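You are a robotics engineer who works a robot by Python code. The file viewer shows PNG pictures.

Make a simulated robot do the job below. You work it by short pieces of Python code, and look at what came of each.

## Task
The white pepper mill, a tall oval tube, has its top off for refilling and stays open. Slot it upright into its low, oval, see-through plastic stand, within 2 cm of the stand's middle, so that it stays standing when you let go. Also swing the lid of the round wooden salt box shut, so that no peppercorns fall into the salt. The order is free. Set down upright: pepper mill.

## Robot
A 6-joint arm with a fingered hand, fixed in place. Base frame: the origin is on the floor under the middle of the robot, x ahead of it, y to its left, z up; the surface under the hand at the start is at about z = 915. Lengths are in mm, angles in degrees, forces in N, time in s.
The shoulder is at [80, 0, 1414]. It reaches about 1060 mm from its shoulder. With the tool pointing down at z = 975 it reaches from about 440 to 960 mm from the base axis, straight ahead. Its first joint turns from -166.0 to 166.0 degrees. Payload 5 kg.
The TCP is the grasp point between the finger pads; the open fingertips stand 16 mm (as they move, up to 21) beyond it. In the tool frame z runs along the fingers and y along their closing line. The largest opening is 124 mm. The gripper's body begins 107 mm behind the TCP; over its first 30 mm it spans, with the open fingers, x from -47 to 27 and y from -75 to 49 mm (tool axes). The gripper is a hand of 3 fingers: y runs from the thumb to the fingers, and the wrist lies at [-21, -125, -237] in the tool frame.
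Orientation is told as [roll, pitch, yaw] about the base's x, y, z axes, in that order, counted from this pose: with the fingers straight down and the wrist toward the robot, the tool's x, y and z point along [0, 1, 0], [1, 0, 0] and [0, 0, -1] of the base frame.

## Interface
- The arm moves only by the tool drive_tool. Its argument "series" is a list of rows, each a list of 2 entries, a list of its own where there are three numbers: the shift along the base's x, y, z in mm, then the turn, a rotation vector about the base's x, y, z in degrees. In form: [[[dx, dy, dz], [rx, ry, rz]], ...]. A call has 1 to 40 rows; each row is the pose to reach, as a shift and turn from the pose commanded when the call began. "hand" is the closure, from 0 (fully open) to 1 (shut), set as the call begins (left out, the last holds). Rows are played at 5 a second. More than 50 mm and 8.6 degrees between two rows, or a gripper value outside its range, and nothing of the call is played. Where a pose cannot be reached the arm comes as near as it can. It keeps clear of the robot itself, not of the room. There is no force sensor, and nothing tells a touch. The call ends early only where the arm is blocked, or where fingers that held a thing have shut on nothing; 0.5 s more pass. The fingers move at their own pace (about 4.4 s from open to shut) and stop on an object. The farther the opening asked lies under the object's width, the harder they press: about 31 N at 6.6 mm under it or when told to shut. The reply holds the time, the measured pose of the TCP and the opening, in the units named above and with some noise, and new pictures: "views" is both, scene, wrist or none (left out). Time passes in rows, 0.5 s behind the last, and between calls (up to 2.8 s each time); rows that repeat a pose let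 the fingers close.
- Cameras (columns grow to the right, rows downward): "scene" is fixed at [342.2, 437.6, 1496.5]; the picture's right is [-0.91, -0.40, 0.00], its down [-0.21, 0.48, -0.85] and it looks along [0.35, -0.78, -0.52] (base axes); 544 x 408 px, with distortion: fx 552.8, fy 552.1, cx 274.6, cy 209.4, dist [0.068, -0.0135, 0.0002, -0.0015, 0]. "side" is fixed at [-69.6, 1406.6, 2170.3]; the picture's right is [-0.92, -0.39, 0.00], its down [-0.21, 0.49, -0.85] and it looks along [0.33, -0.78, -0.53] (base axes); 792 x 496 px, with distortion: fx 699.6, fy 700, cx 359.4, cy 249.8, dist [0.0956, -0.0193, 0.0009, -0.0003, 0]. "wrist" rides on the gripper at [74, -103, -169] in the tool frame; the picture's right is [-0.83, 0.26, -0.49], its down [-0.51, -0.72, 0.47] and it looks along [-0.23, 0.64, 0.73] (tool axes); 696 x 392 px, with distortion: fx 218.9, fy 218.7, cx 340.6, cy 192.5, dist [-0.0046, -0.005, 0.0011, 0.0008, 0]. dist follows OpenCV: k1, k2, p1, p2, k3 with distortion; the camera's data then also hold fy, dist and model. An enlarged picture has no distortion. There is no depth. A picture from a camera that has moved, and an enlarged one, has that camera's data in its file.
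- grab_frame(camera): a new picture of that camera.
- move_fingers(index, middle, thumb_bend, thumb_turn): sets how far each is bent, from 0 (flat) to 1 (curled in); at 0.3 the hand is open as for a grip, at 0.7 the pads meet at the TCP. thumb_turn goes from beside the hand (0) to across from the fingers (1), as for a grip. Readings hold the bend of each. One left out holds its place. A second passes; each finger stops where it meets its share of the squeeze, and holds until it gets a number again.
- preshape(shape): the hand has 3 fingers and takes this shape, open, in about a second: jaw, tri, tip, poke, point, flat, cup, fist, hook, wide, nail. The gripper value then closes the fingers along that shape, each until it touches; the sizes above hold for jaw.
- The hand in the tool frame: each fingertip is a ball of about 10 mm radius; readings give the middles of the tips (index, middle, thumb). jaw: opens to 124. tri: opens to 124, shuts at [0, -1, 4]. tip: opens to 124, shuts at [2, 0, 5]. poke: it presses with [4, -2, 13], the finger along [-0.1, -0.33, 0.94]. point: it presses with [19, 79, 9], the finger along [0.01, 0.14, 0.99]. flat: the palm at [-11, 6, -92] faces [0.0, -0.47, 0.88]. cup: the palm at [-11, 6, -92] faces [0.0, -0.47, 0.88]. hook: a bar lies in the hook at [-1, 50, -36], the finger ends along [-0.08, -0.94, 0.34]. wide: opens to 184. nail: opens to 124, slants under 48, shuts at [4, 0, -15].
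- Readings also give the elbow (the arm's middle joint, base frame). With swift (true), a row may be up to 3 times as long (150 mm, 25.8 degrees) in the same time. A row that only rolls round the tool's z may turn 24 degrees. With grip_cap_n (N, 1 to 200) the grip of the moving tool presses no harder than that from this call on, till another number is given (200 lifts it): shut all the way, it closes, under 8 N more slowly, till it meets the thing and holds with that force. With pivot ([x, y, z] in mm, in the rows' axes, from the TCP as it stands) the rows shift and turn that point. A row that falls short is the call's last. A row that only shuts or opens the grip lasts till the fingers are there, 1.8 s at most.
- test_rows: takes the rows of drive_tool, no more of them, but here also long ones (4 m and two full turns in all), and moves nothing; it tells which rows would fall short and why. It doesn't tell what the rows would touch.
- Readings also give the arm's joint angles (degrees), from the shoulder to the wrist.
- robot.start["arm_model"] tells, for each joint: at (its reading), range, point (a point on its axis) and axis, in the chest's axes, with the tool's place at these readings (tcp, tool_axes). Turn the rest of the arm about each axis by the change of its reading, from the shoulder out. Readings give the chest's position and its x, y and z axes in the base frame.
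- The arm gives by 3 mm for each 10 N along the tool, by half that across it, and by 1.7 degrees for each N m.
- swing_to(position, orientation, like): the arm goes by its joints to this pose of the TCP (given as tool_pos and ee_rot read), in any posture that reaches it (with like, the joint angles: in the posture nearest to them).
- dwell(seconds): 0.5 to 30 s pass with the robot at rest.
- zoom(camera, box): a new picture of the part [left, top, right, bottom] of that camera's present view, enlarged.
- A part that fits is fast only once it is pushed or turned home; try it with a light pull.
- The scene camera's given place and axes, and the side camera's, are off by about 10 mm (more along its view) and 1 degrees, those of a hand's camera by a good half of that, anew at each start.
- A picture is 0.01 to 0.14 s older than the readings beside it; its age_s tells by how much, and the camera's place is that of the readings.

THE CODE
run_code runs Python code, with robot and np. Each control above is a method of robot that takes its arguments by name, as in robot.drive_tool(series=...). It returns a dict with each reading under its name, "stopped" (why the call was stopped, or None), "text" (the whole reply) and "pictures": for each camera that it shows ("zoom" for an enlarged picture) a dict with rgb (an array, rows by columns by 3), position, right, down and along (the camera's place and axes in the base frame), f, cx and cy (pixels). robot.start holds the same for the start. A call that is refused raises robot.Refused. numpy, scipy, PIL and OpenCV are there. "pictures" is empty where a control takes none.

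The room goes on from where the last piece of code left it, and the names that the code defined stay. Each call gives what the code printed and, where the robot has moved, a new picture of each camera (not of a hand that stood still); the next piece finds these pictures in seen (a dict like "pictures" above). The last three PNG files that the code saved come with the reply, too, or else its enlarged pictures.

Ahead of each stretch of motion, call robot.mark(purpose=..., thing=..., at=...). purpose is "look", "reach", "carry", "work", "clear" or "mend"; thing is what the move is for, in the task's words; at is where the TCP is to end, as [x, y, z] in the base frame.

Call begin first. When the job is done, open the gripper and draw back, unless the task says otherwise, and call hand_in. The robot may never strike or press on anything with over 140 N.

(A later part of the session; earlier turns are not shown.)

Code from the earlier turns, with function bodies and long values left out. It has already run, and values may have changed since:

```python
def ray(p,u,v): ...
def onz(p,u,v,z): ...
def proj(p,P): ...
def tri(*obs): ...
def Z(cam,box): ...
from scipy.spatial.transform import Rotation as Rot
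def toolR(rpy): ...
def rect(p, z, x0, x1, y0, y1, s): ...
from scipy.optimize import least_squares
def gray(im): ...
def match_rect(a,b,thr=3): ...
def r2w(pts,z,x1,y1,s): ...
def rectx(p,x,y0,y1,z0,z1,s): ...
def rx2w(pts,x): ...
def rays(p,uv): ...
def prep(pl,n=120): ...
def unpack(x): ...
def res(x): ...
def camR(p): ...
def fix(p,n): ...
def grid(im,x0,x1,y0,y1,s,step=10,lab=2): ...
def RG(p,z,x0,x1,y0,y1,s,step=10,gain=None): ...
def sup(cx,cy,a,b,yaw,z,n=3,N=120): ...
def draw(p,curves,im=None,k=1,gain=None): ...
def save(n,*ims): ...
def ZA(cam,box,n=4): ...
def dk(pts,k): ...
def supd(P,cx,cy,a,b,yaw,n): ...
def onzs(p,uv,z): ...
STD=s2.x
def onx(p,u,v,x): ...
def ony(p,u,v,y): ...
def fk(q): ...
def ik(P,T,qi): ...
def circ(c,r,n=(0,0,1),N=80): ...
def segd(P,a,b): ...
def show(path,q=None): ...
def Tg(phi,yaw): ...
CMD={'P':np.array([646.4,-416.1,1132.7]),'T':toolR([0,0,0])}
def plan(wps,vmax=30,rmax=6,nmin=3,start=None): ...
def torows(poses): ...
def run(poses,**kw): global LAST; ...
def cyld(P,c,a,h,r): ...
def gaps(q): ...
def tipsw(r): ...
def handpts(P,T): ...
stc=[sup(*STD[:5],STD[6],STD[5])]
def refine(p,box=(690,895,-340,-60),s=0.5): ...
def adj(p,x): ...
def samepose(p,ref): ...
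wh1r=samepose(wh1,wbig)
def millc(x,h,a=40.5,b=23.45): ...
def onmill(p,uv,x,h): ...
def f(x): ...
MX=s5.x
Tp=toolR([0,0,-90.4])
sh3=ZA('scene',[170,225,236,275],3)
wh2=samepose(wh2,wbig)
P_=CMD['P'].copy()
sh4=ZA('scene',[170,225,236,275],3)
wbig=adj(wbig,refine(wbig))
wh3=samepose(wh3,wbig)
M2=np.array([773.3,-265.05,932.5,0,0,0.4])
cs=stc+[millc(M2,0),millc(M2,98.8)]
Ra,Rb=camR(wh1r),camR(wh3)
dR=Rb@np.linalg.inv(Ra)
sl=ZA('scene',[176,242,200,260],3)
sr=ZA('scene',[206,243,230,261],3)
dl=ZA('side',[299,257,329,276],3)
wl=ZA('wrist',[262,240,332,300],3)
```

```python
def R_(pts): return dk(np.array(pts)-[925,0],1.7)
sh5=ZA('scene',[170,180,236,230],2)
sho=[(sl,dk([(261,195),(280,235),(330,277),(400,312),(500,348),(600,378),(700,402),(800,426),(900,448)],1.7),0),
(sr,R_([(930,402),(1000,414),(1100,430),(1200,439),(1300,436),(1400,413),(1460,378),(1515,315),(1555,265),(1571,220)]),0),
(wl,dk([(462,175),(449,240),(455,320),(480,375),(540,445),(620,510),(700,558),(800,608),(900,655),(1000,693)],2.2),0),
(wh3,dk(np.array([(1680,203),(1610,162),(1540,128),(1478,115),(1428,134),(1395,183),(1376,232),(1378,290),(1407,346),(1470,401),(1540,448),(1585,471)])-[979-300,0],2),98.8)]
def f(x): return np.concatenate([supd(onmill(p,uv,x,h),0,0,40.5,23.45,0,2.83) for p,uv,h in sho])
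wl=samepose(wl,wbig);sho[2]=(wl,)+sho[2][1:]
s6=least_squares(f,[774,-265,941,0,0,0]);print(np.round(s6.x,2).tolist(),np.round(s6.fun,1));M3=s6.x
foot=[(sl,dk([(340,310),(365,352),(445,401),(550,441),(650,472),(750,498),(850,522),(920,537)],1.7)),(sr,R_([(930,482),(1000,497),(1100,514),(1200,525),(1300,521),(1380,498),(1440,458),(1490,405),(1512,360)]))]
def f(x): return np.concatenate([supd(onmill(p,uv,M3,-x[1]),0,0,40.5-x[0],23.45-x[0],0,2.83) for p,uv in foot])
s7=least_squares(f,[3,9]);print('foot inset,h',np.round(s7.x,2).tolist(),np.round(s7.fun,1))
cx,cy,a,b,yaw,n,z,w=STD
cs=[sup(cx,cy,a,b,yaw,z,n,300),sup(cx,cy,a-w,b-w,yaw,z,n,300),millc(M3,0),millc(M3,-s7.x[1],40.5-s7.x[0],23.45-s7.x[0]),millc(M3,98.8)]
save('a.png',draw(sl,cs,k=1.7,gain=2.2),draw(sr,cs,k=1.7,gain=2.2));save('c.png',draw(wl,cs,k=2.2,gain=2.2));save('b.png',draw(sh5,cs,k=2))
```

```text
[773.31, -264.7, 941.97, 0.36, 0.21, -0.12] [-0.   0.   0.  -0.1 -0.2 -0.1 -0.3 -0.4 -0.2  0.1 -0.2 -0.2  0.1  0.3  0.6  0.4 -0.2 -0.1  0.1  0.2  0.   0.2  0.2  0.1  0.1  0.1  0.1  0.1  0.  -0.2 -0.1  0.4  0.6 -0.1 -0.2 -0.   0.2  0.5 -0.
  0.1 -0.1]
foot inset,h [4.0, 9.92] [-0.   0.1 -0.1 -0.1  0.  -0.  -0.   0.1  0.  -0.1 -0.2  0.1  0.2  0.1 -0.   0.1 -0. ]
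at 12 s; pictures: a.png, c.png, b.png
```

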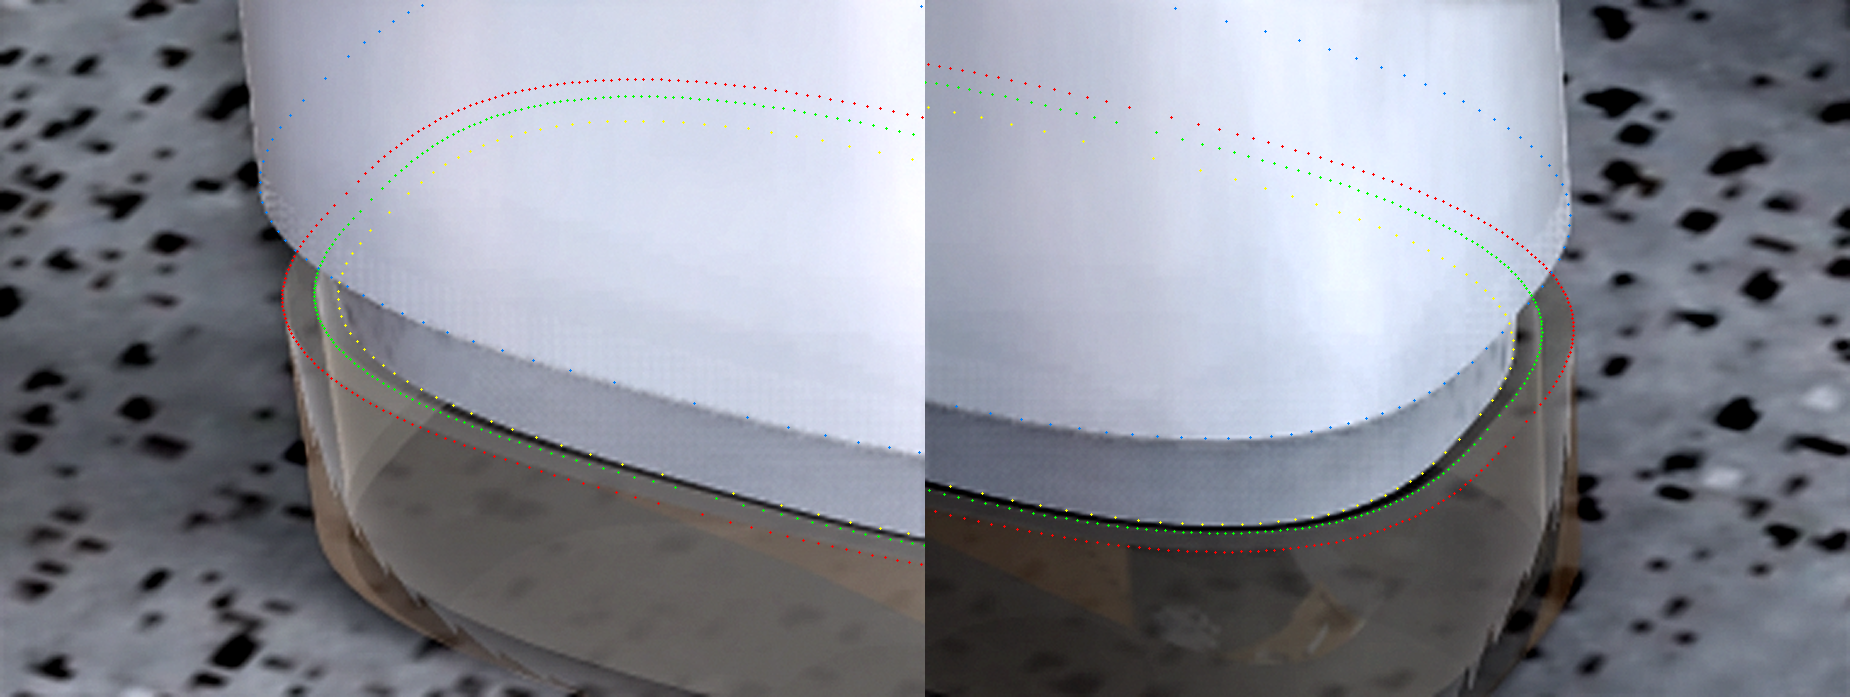

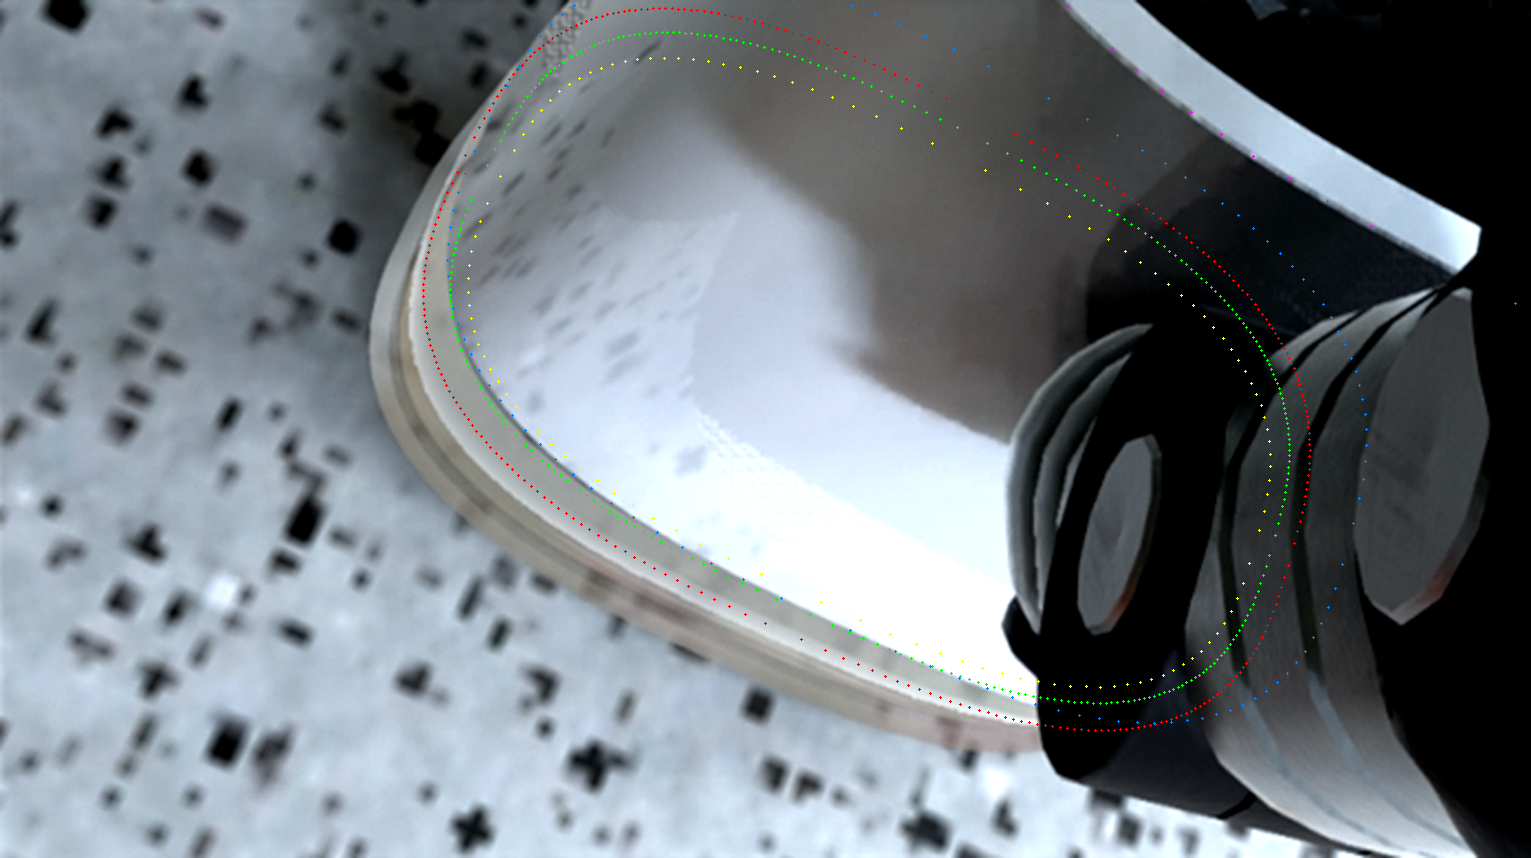

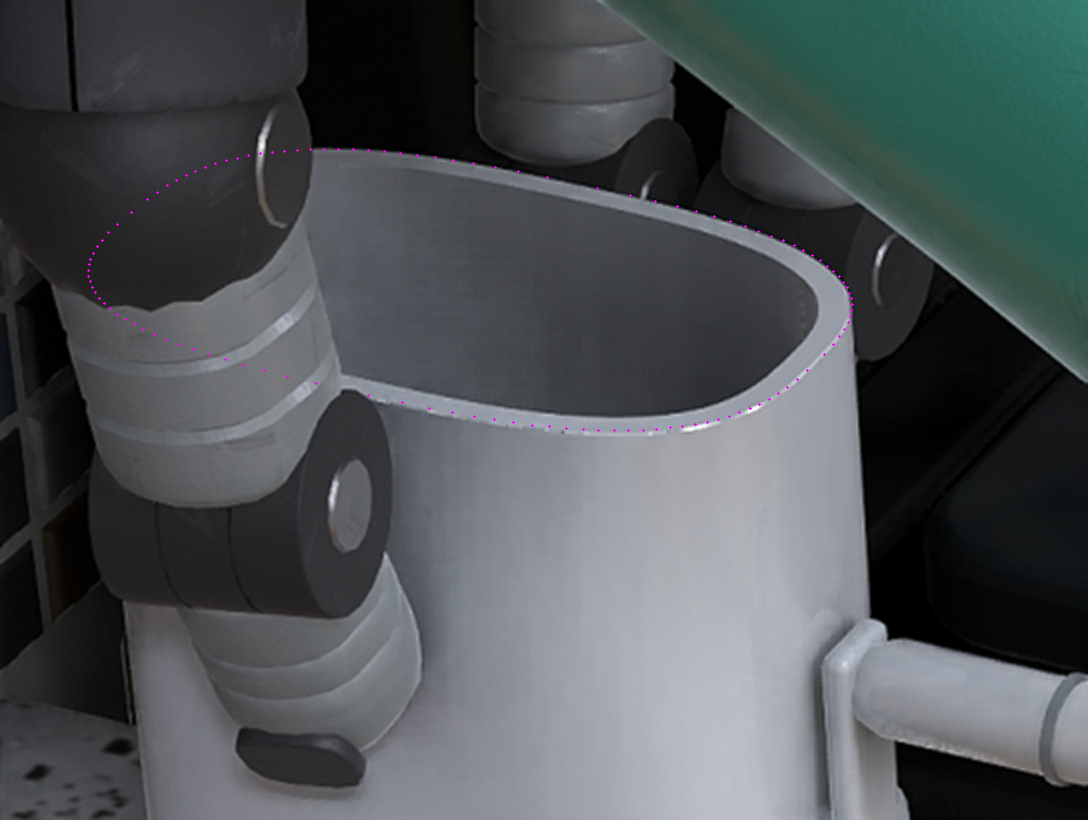

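```python
robot.mark(purpose='mend',thing='pepper mill',at=[773.6,-266.1,1006])
Tp=toolR([0,0,-90.2])
r=run([(np.array([773.4,-265.6,1012]),toolR([0,0,-90.4])),(np.array([773.5,-265.8,1017]),toolR([0,0,-90.3])),(np.array([773.6,-266.1,1018]),Tp)])
sl0,sr0,wl0=sl,sr,wl
def look():
    global sl,sr,wl,wbig
    sl=ZA('scene',[176,242,200,260],3);sr=ZA('scene',[206,243,230,261],3);wl=ZA('wrist',[262,240,332,300],3)
    wbig=ZA('wrist',[130,170,400,380],3);wbig=adj(wbig,refine(wbig));wl=samepose(wl,wbig)
    Ra,Rb=camR(wh1r),camR(wl);dR=Rb@np.linalg.inv(Ra)
    print('by hand',wl['position']+dR@(MX[:3]-wh1r['position']),np.degrees((Rot.from_matrix(dR)*Rot.from_rotvec(np.radians(MX[3:]))).as_rotvec()))
    cs=[sup(*STD[:5],STD[6],STD[5]),millc(M3,0)]
    save('a.png',draw(sl,cs,k=1.7,gain=2.2),draw(sr,cs,k=1.7,gain=2.2));save('c.png',draw(wl,cs,k=2.2,gain=2.2))
look()
```

```text
stopped None cmd [ 773.6 -266.1 1018. ]
clock: 12.6
tool_pos: [773.9, -266.3, 1016.8]
ee_rot: [0.0, 0.1, -90.4]
finger_gap: 39.1
shape: jaw
bend: [0.59, 0.58, 0.57, 1.0]
fingertips: [[7.8, 28.0, 5.3], [-14.7, 27.8, 5.1], [1.1, -32.7, 4.3]]
joint angles: [11.8, 47.0, 0.0, 64.2, -36.8, -100.3, 68.1]
elbow: [407.1, -66.6, 1160.0]
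joints allow a turn about the tool's z of: [30.0, -150.0]
chest position: [1.0, 0.1, 1414.0]
chest axes: [[1.0, 0.0, -0.0001], [0.0, 1.0, 0.0], [0.0001, 0.0, 1.0]]
n 1081 shift [0.4 0.9 0. ] [0.49, 0.98, -0.8, -0.03, 0.05, 0.04] 0.12081062225981518
by hand [ 772.2 -264.7  943.6] [ 0.2 -0.1  0.4]
at 13 s; pictures: scene, wrist, side, a.png, c.png
```

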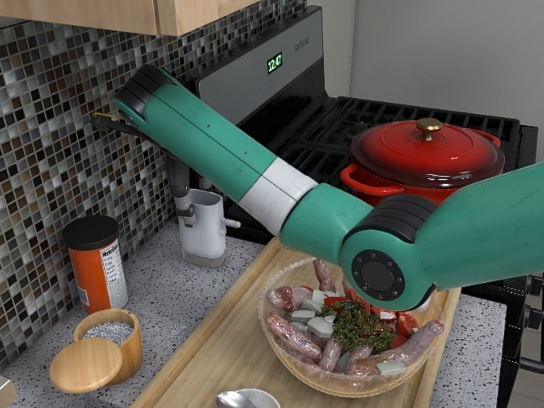

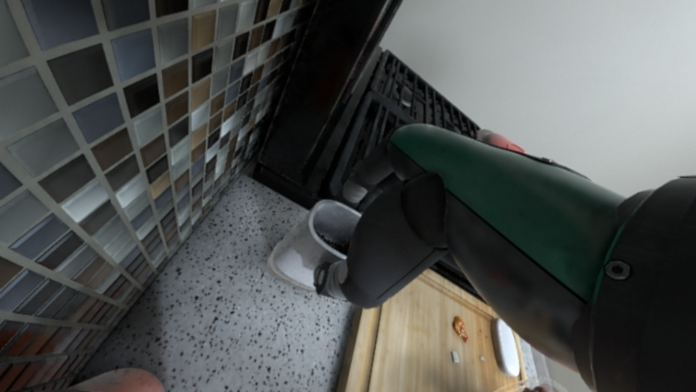

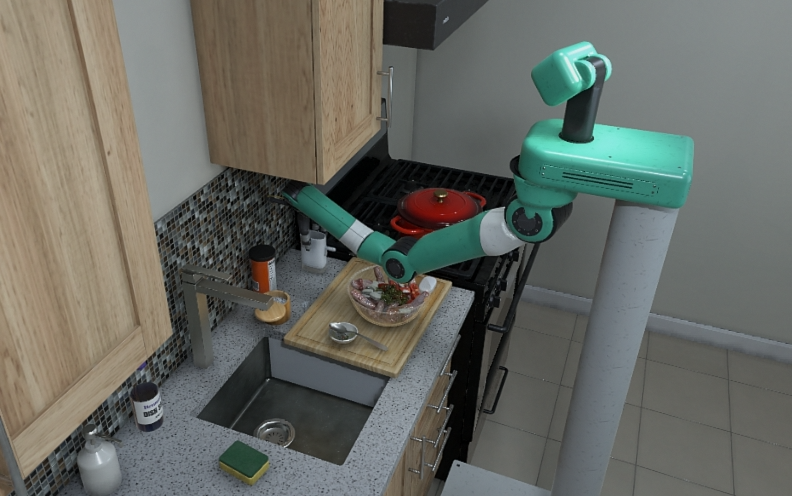

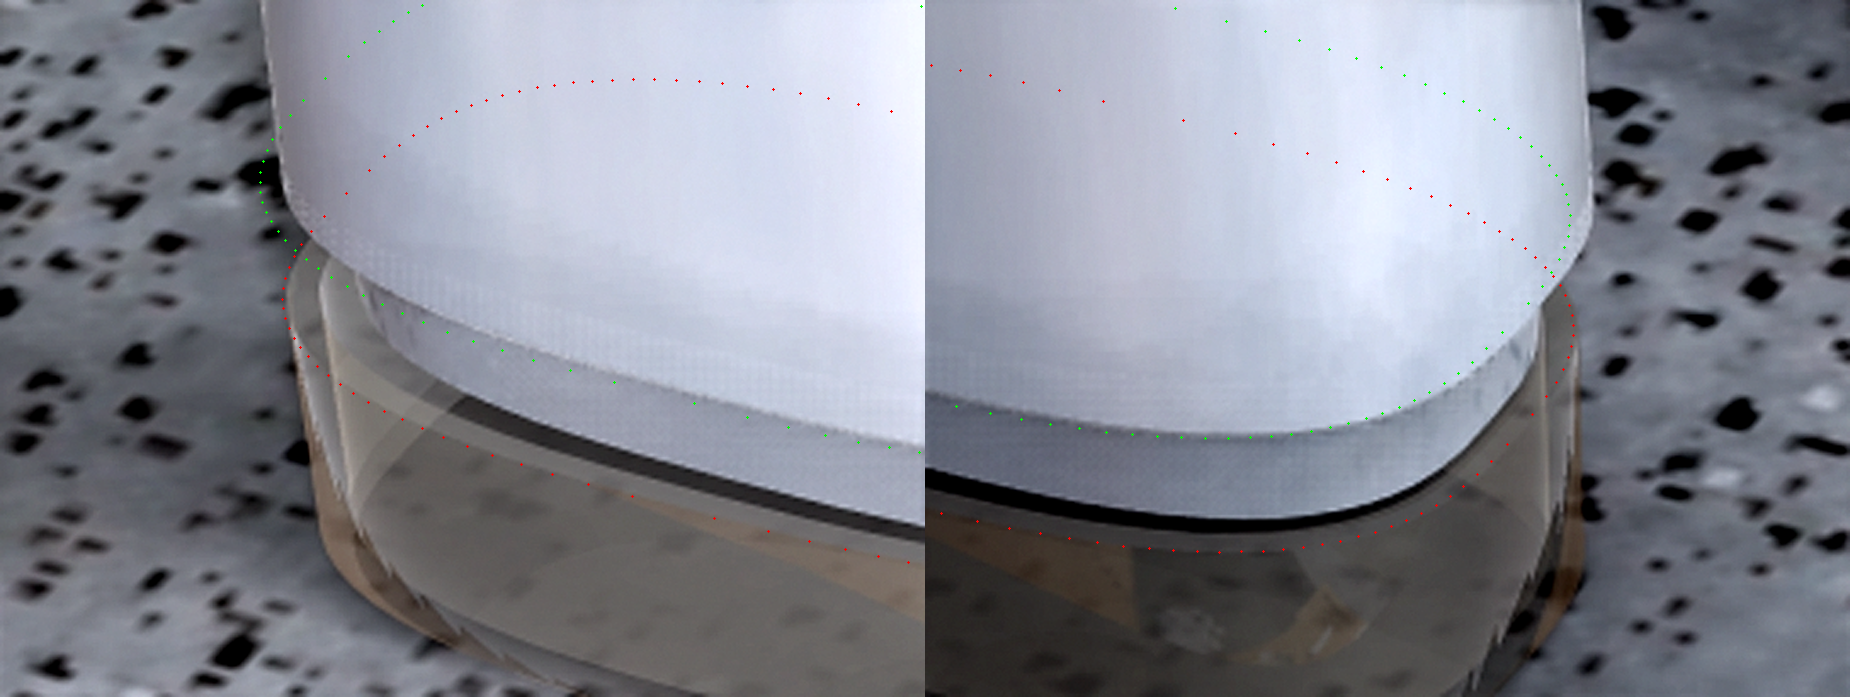

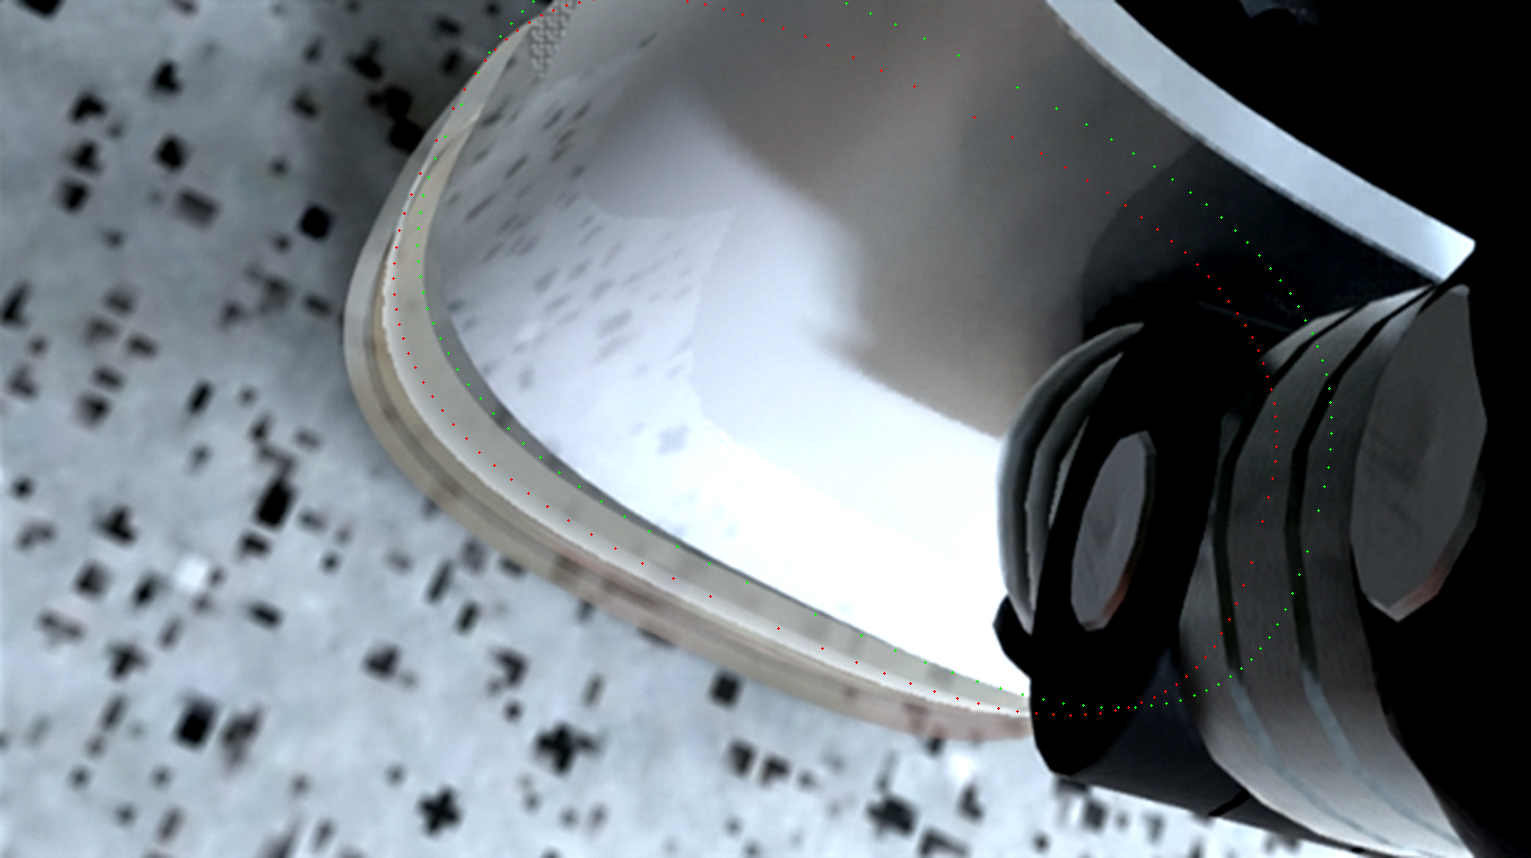

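```python
sl1,sr1,wl1=sl,sr,wl
r=run([(np.array([773.8,-266.2,1016.5]),Tp),(np.array([773.8,-266.2,1015]),Tp),(np.array([773.8,-266.2,1014]),Tp)])
look()
```

```text
stopped None cmd [ 773.8 -266.2 1014. ]
clock: 13.5
tool_pos: [774.3, -267.2, 1015.1]
ee_rot: [0.1, 0.0, -90.4]
finger_gap: 39.1
shape: jaw
bend: [0.59, 0.58, 0.57, 1.0]
fingertips: [[7.8, 28.0, 5.3], [-14.7, 27.8, 5.1], [1.1, -32.7, 4.3]]
joint angles: [11.9, 47.0, 0.0, 63.8, -36.8, -100.0, 68.4]
elbow: [402.2, -67.8, 1162.5]
joints allow a turn about the tool's z of: [30.0, -150.0]
chest position: [0.9, 0.1, 1414.0]
chest axes: [[1.0, 0.0, 0.0], [0.0, 1.0, 0.0], [0.0, 0.0, 1.0]]
n 1047 shift [0.4 1.3 0. ] [0.47, 1.08, -0.77, -0.0, 0.01, -0.13] 0.12048717632534482
by hand [ 773.  -265.4  942.1] [ 0.1 -0.2  0.4]
at 14 s; pictures: scene, wrist, side, a.png, c.png
```

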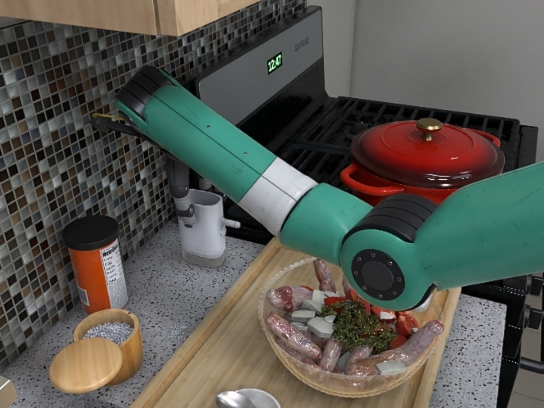

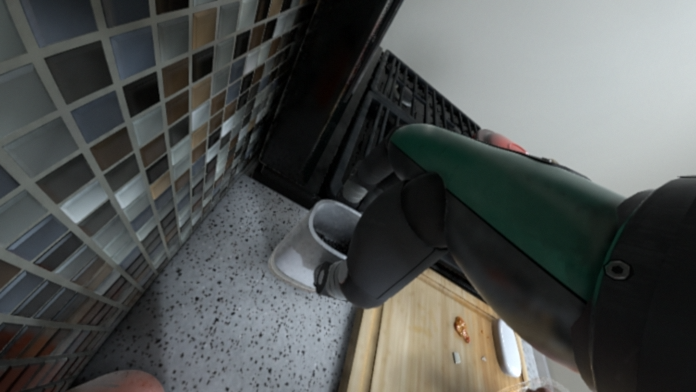

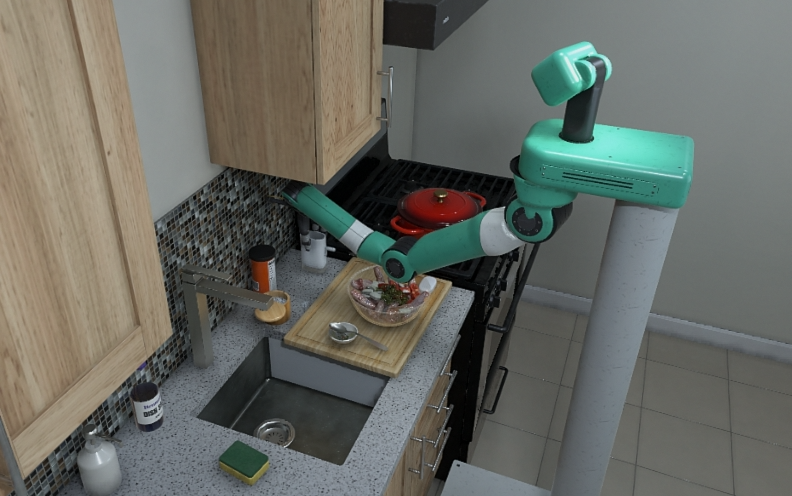

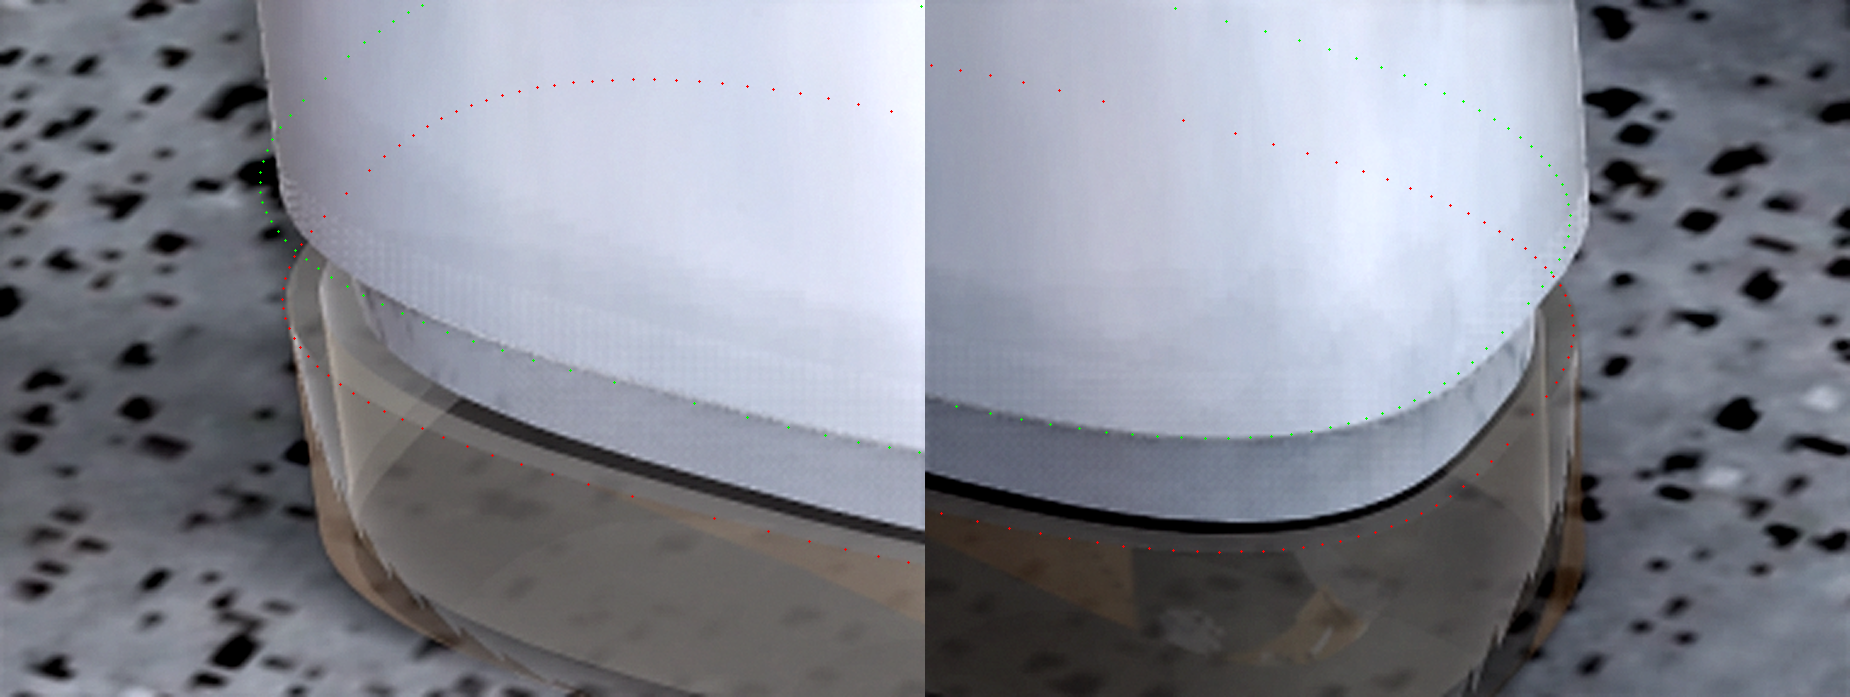

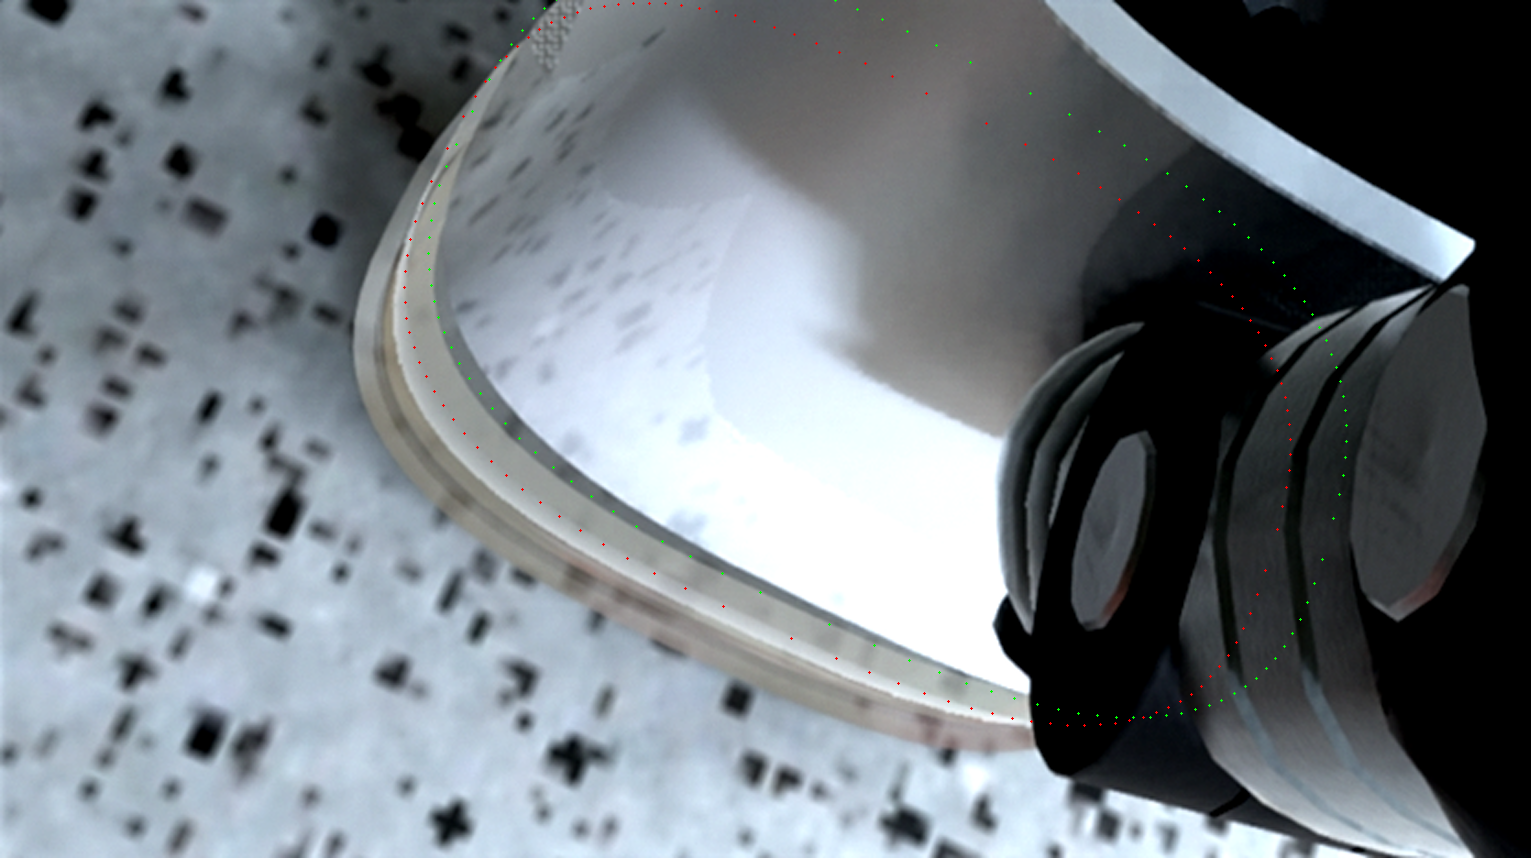

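```python
C0=np.array([773.1,-265.05,932.2]);V=np.array([-0.6,0.8,-84.6])
def footpose(dx,dy,dz,ty=0,tx=0,yaw=0):
    Rm=Rot.from_rotvec(np.radians([tx,ty,yaw])).as_matrix()
    return (C0+[dx,dy,dz]-Rm@V,Rm@Tp)
pp=[footpose(0.5,-0.2,1.5,-0.8),footpose(2,0,2.6,-2.5),footpose(3,0,2.6,-4),footpose(3,0,1,-4),footpose(2.5,0,-0.3,-4)]
show(pp[-1:],np.array(r['joint angles']))
r=run(pp)
look()
```

```text
[ 770.3 -265.9 1016.3] q [ 12.2  43.6  70.  -35.7 -98.9  69. ] e0.0 elb [ 387.8  -66.4 1140.7] w [ 732.8 -141.  1251.8] bowl gap (65, 48)
stopped None cmd [ 770.3 -265.9 1016.3]
clock: 14.8
tool_pos: [770.2, -266.5, 1016.8]
ee_rot: [4.0, 0.0, -90.3]
finger_gap: 39.5
shape: jaw
bend: [0.59, 0.58, 0.57, 1.0]
fingertips: [[7.8, 28.0, 5.3], [-14.7, 27.8, 5.1], [0.8, -33.6, 3.3]]
joint angles: [12.3, 43.8, 0.0, 69.7, -35.7, -98.9, 69.1]
elbow: [389.9, -66.5, 1144.8]
joints allow a turn about the tool's z of: [40.0, -160.0]
chest position: [0.9, 0.1, 1414.0]
chest axes: [[1.0, 0.0, 0.0], [0.0, 1.0, 0.0], [0.0, 0.0, 1.0]]
n 1059 shift [2.  1.3 0. ] [1.85, 0.89, -0.65, 0.06, -0.01, 0.02] 0.12092602217797899
by hand [ 775.5 -265.6  943. ] [ 0.2 -4.3  0.5]
at 15 s; pictures: scene, wrist, side, a.png, c.png
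```

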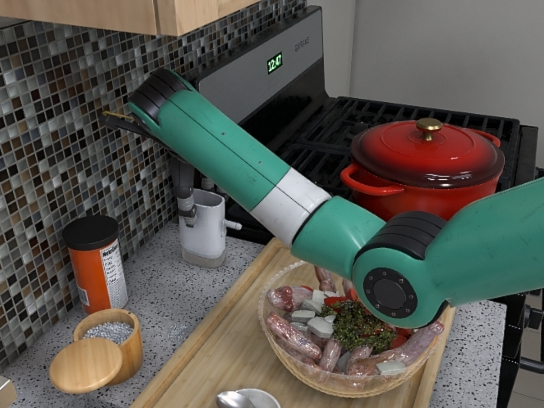

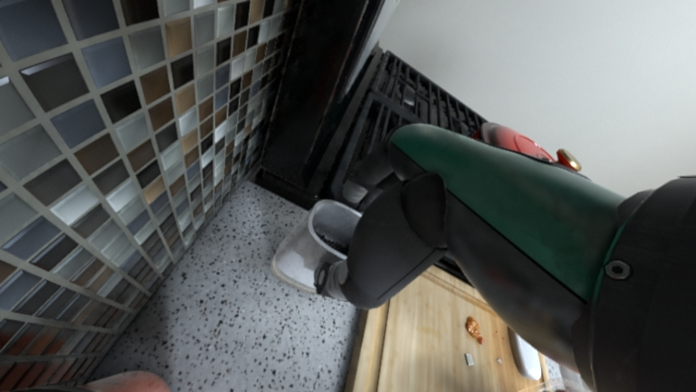

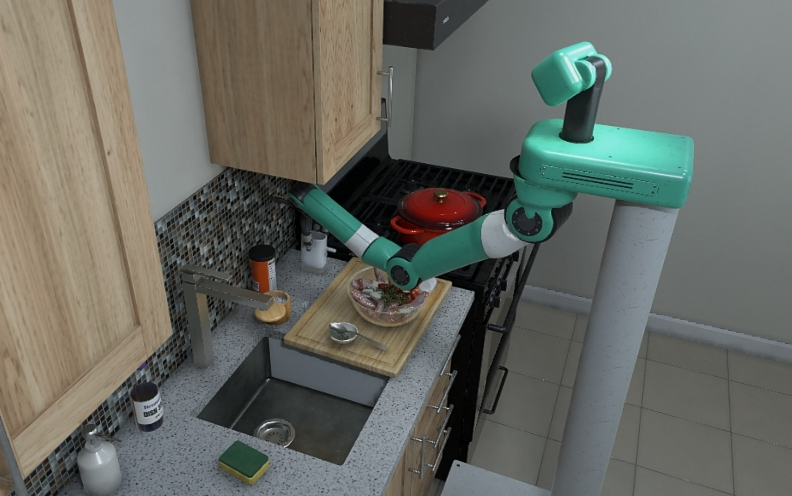

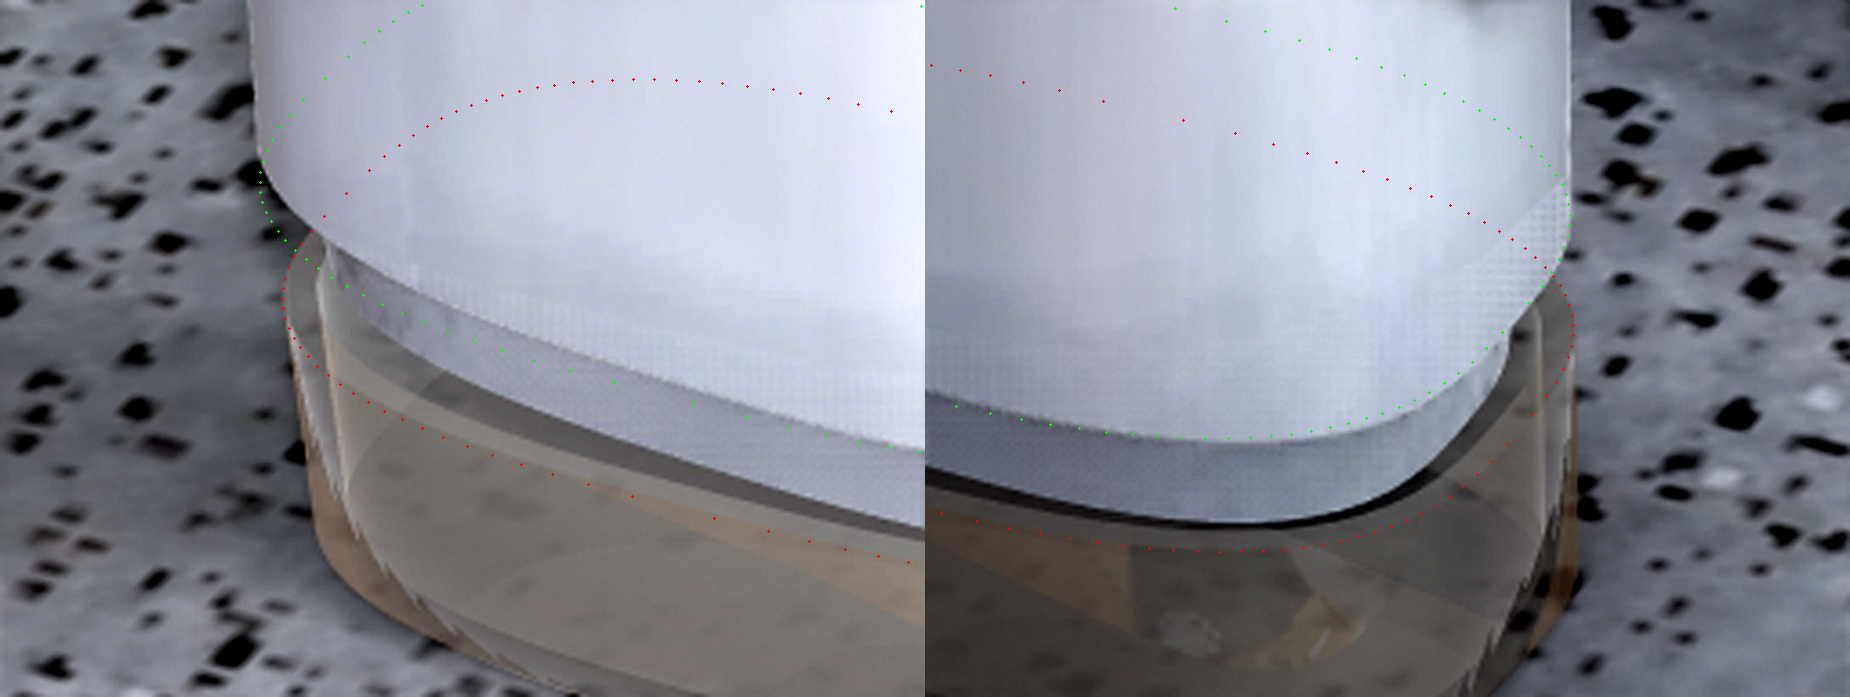

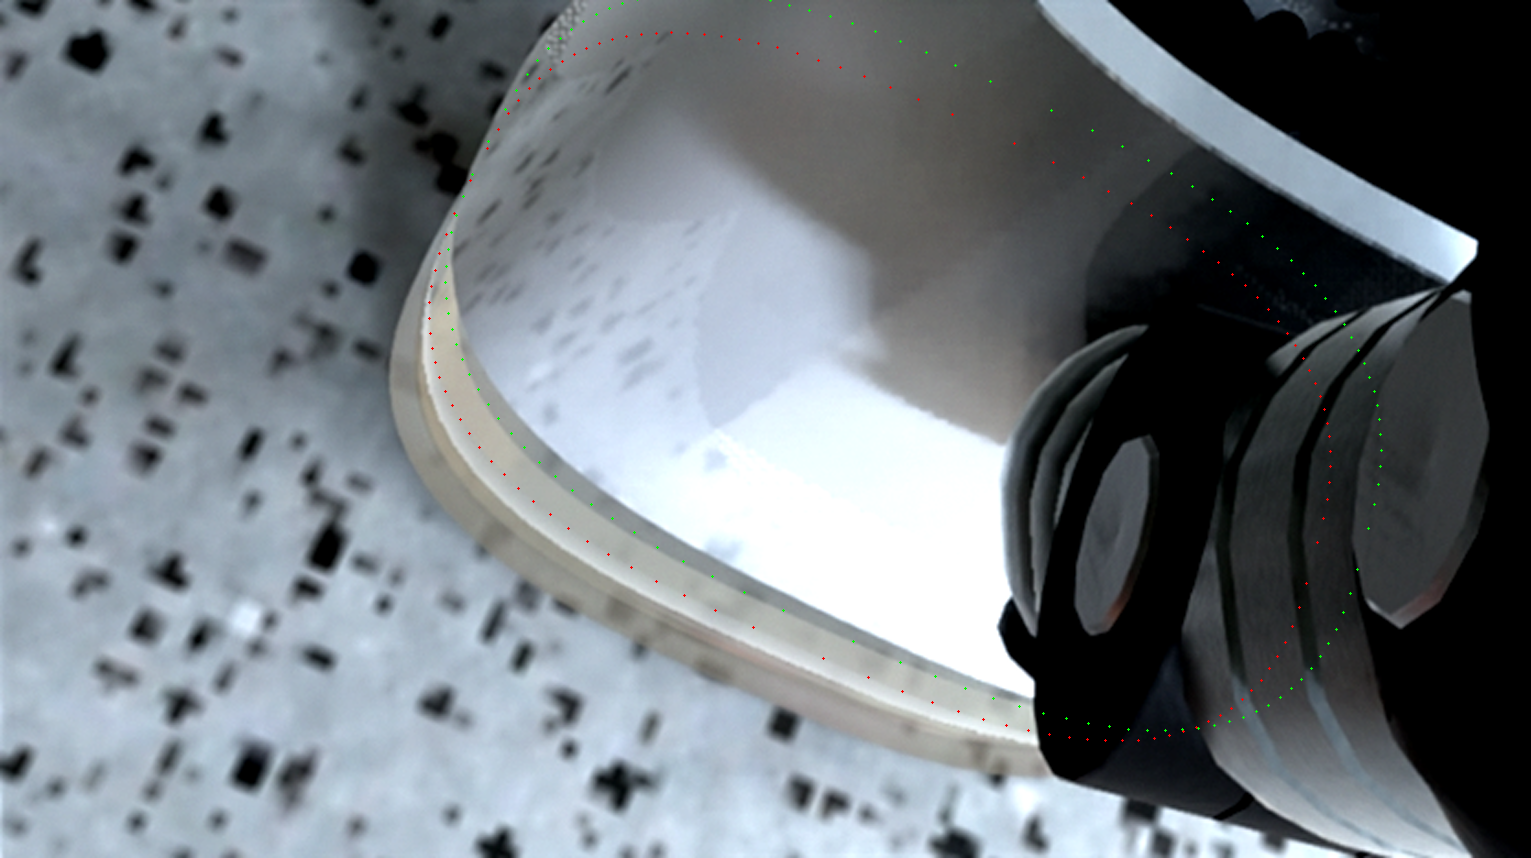

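```python
from scipy.ndimage import map_coordinates,gaussian_filter
def edgefit(x0,spec,iters=3,verbose=True):
    x=np.array(x0,float)
    for it in range(iters):
        obs=[]
        for p,h,ins,a0,a1,sign,rng_ in spec:
            g=gaussian_filter(gray(p['rgb']).astype(float),1.0)
            c=sup(0,0,40.5-ins,23.45-ins,0,h,2.83,361)@Rot.from_rotvec(np.radians(x[3:])).as_matrix().T+x[:3]
            uv=proj(p,c);cen=uv.mean(0);pts_=[]
            for a in range(a0,a1,3):
                i=a%360;t=uv[(i+1)%360]-uv[(i-1)%360];n=np.array([t[1],-t[0]]);n/=np.linalg.norm(n)
                if n@(uv[i]-cen)<0:n=-n
                rr=rng_/(1+it);s=np.arange(-rr,rr+.01,0.25);L=uv[i]+s[:,None]*n
                if L.min()<1 or L[:,0].max()>g.shape[1]-2 or L[:,1].max()>g.shape[0]-2: continue
                d=np.gradient(map_coordinates(g,[L[:,1],L[:,0]],order=3));d=np.abs(d) if sign==0 else -d*sign
                k=np.argmax(d)
                if 0<k<len(s)-1 and d[k]>0.25: pts_.append(L[k])
            if pts_: obs.append((p,np.array(pts_),h,ins,rays(p,np.array(pts_))))
        def f(x):
            Rm=Rot.from_rotvec(np.radians(x[3:])).as_matrix();out=[]
            for p,uv,h,ins,d in obs:
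                o=Rm.T@(np.array(p['position'])-x[:3]);d=d@Rm
                out.append(supd(o+d*((h-o[2])/d[:,2])[:,None],0,0,40.5-ins,23.45-ins,0,2.83))
            return np.concatenate(out)
        s_=least_squares(f,x,loss='soft_l1',f_scale=0.2);x=s_.x
    print('mill',np.round(x,2).tolist(),'mad',np.median(np.abs(s_.fun)).round(2),[len(o[1]) for o in obs])
    return x
def spec(sl,sr,wl,st_,wt_): return [(sl,-9.9,4,30,130,1,12),(sr,-9.9,4,90,215,1,12),(sl,0,0,30,130,1,12),(sr,0,0,90,215,1,12),(wl,0,0,10,110,1,10),(st_,98.8,0,130,330,0,8),(wt_,98.8,0,-80,85,1,10)]
Ma=edgefit(M3,spec(sl0,sr0,wl0,sh5,wh3))
def tops():
    global st_,wt_
    st_=ZA('scene',[170,180,236,230],2);wt_=samepose(ZA('wrist',[240,180,380,310],2),wbig)
tops()
Mb=edgefit([774,-265.4,943.3,0.2,-2.8,0],spec(sl,sr,wl,st_,wt_),4)
def showm(M):
    cs=[sup(*STD[:5],STD[6],STD[5]),millc(M,0),millc(M,-9.9,36.5,19.45),millc(M,98.8)]
    save('a.png',draw(sl,cs,k=1.7,gain=2.2),draw(sr,cs,k=1.7,gain=2.2));save('c.png',draw(wl,cs,k=1.4,gain=2.2),draw(st_,cs,k=1.5))
    ft=millc(M,-9.9,36.5,19.45);print('foot centre',ft.mean(0),'z range',ft[:,2].min().round(2),ft[:,2].max().round(2))
showm(Ma);showm(Mb)
```

```text
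mill [773.45, -264.76, 941.89, 0.38, 0.22, -0.5] mad 0.07 [25, 39, 27, 38, 27, 59, 55]
mill [774.08, -265.76, 942.74, -0.22, -3.1, -0.28] mad 0.08 [22, 37, 27, 37, 24, 49, 55]
foot centre [ 773.7 -264.7  932. ] z range 931.78 932.2
foot centre [ 774.9 -265.8  932.9] z range 930.88 934.84
at 15 s; pictures: a.png, c.png
```

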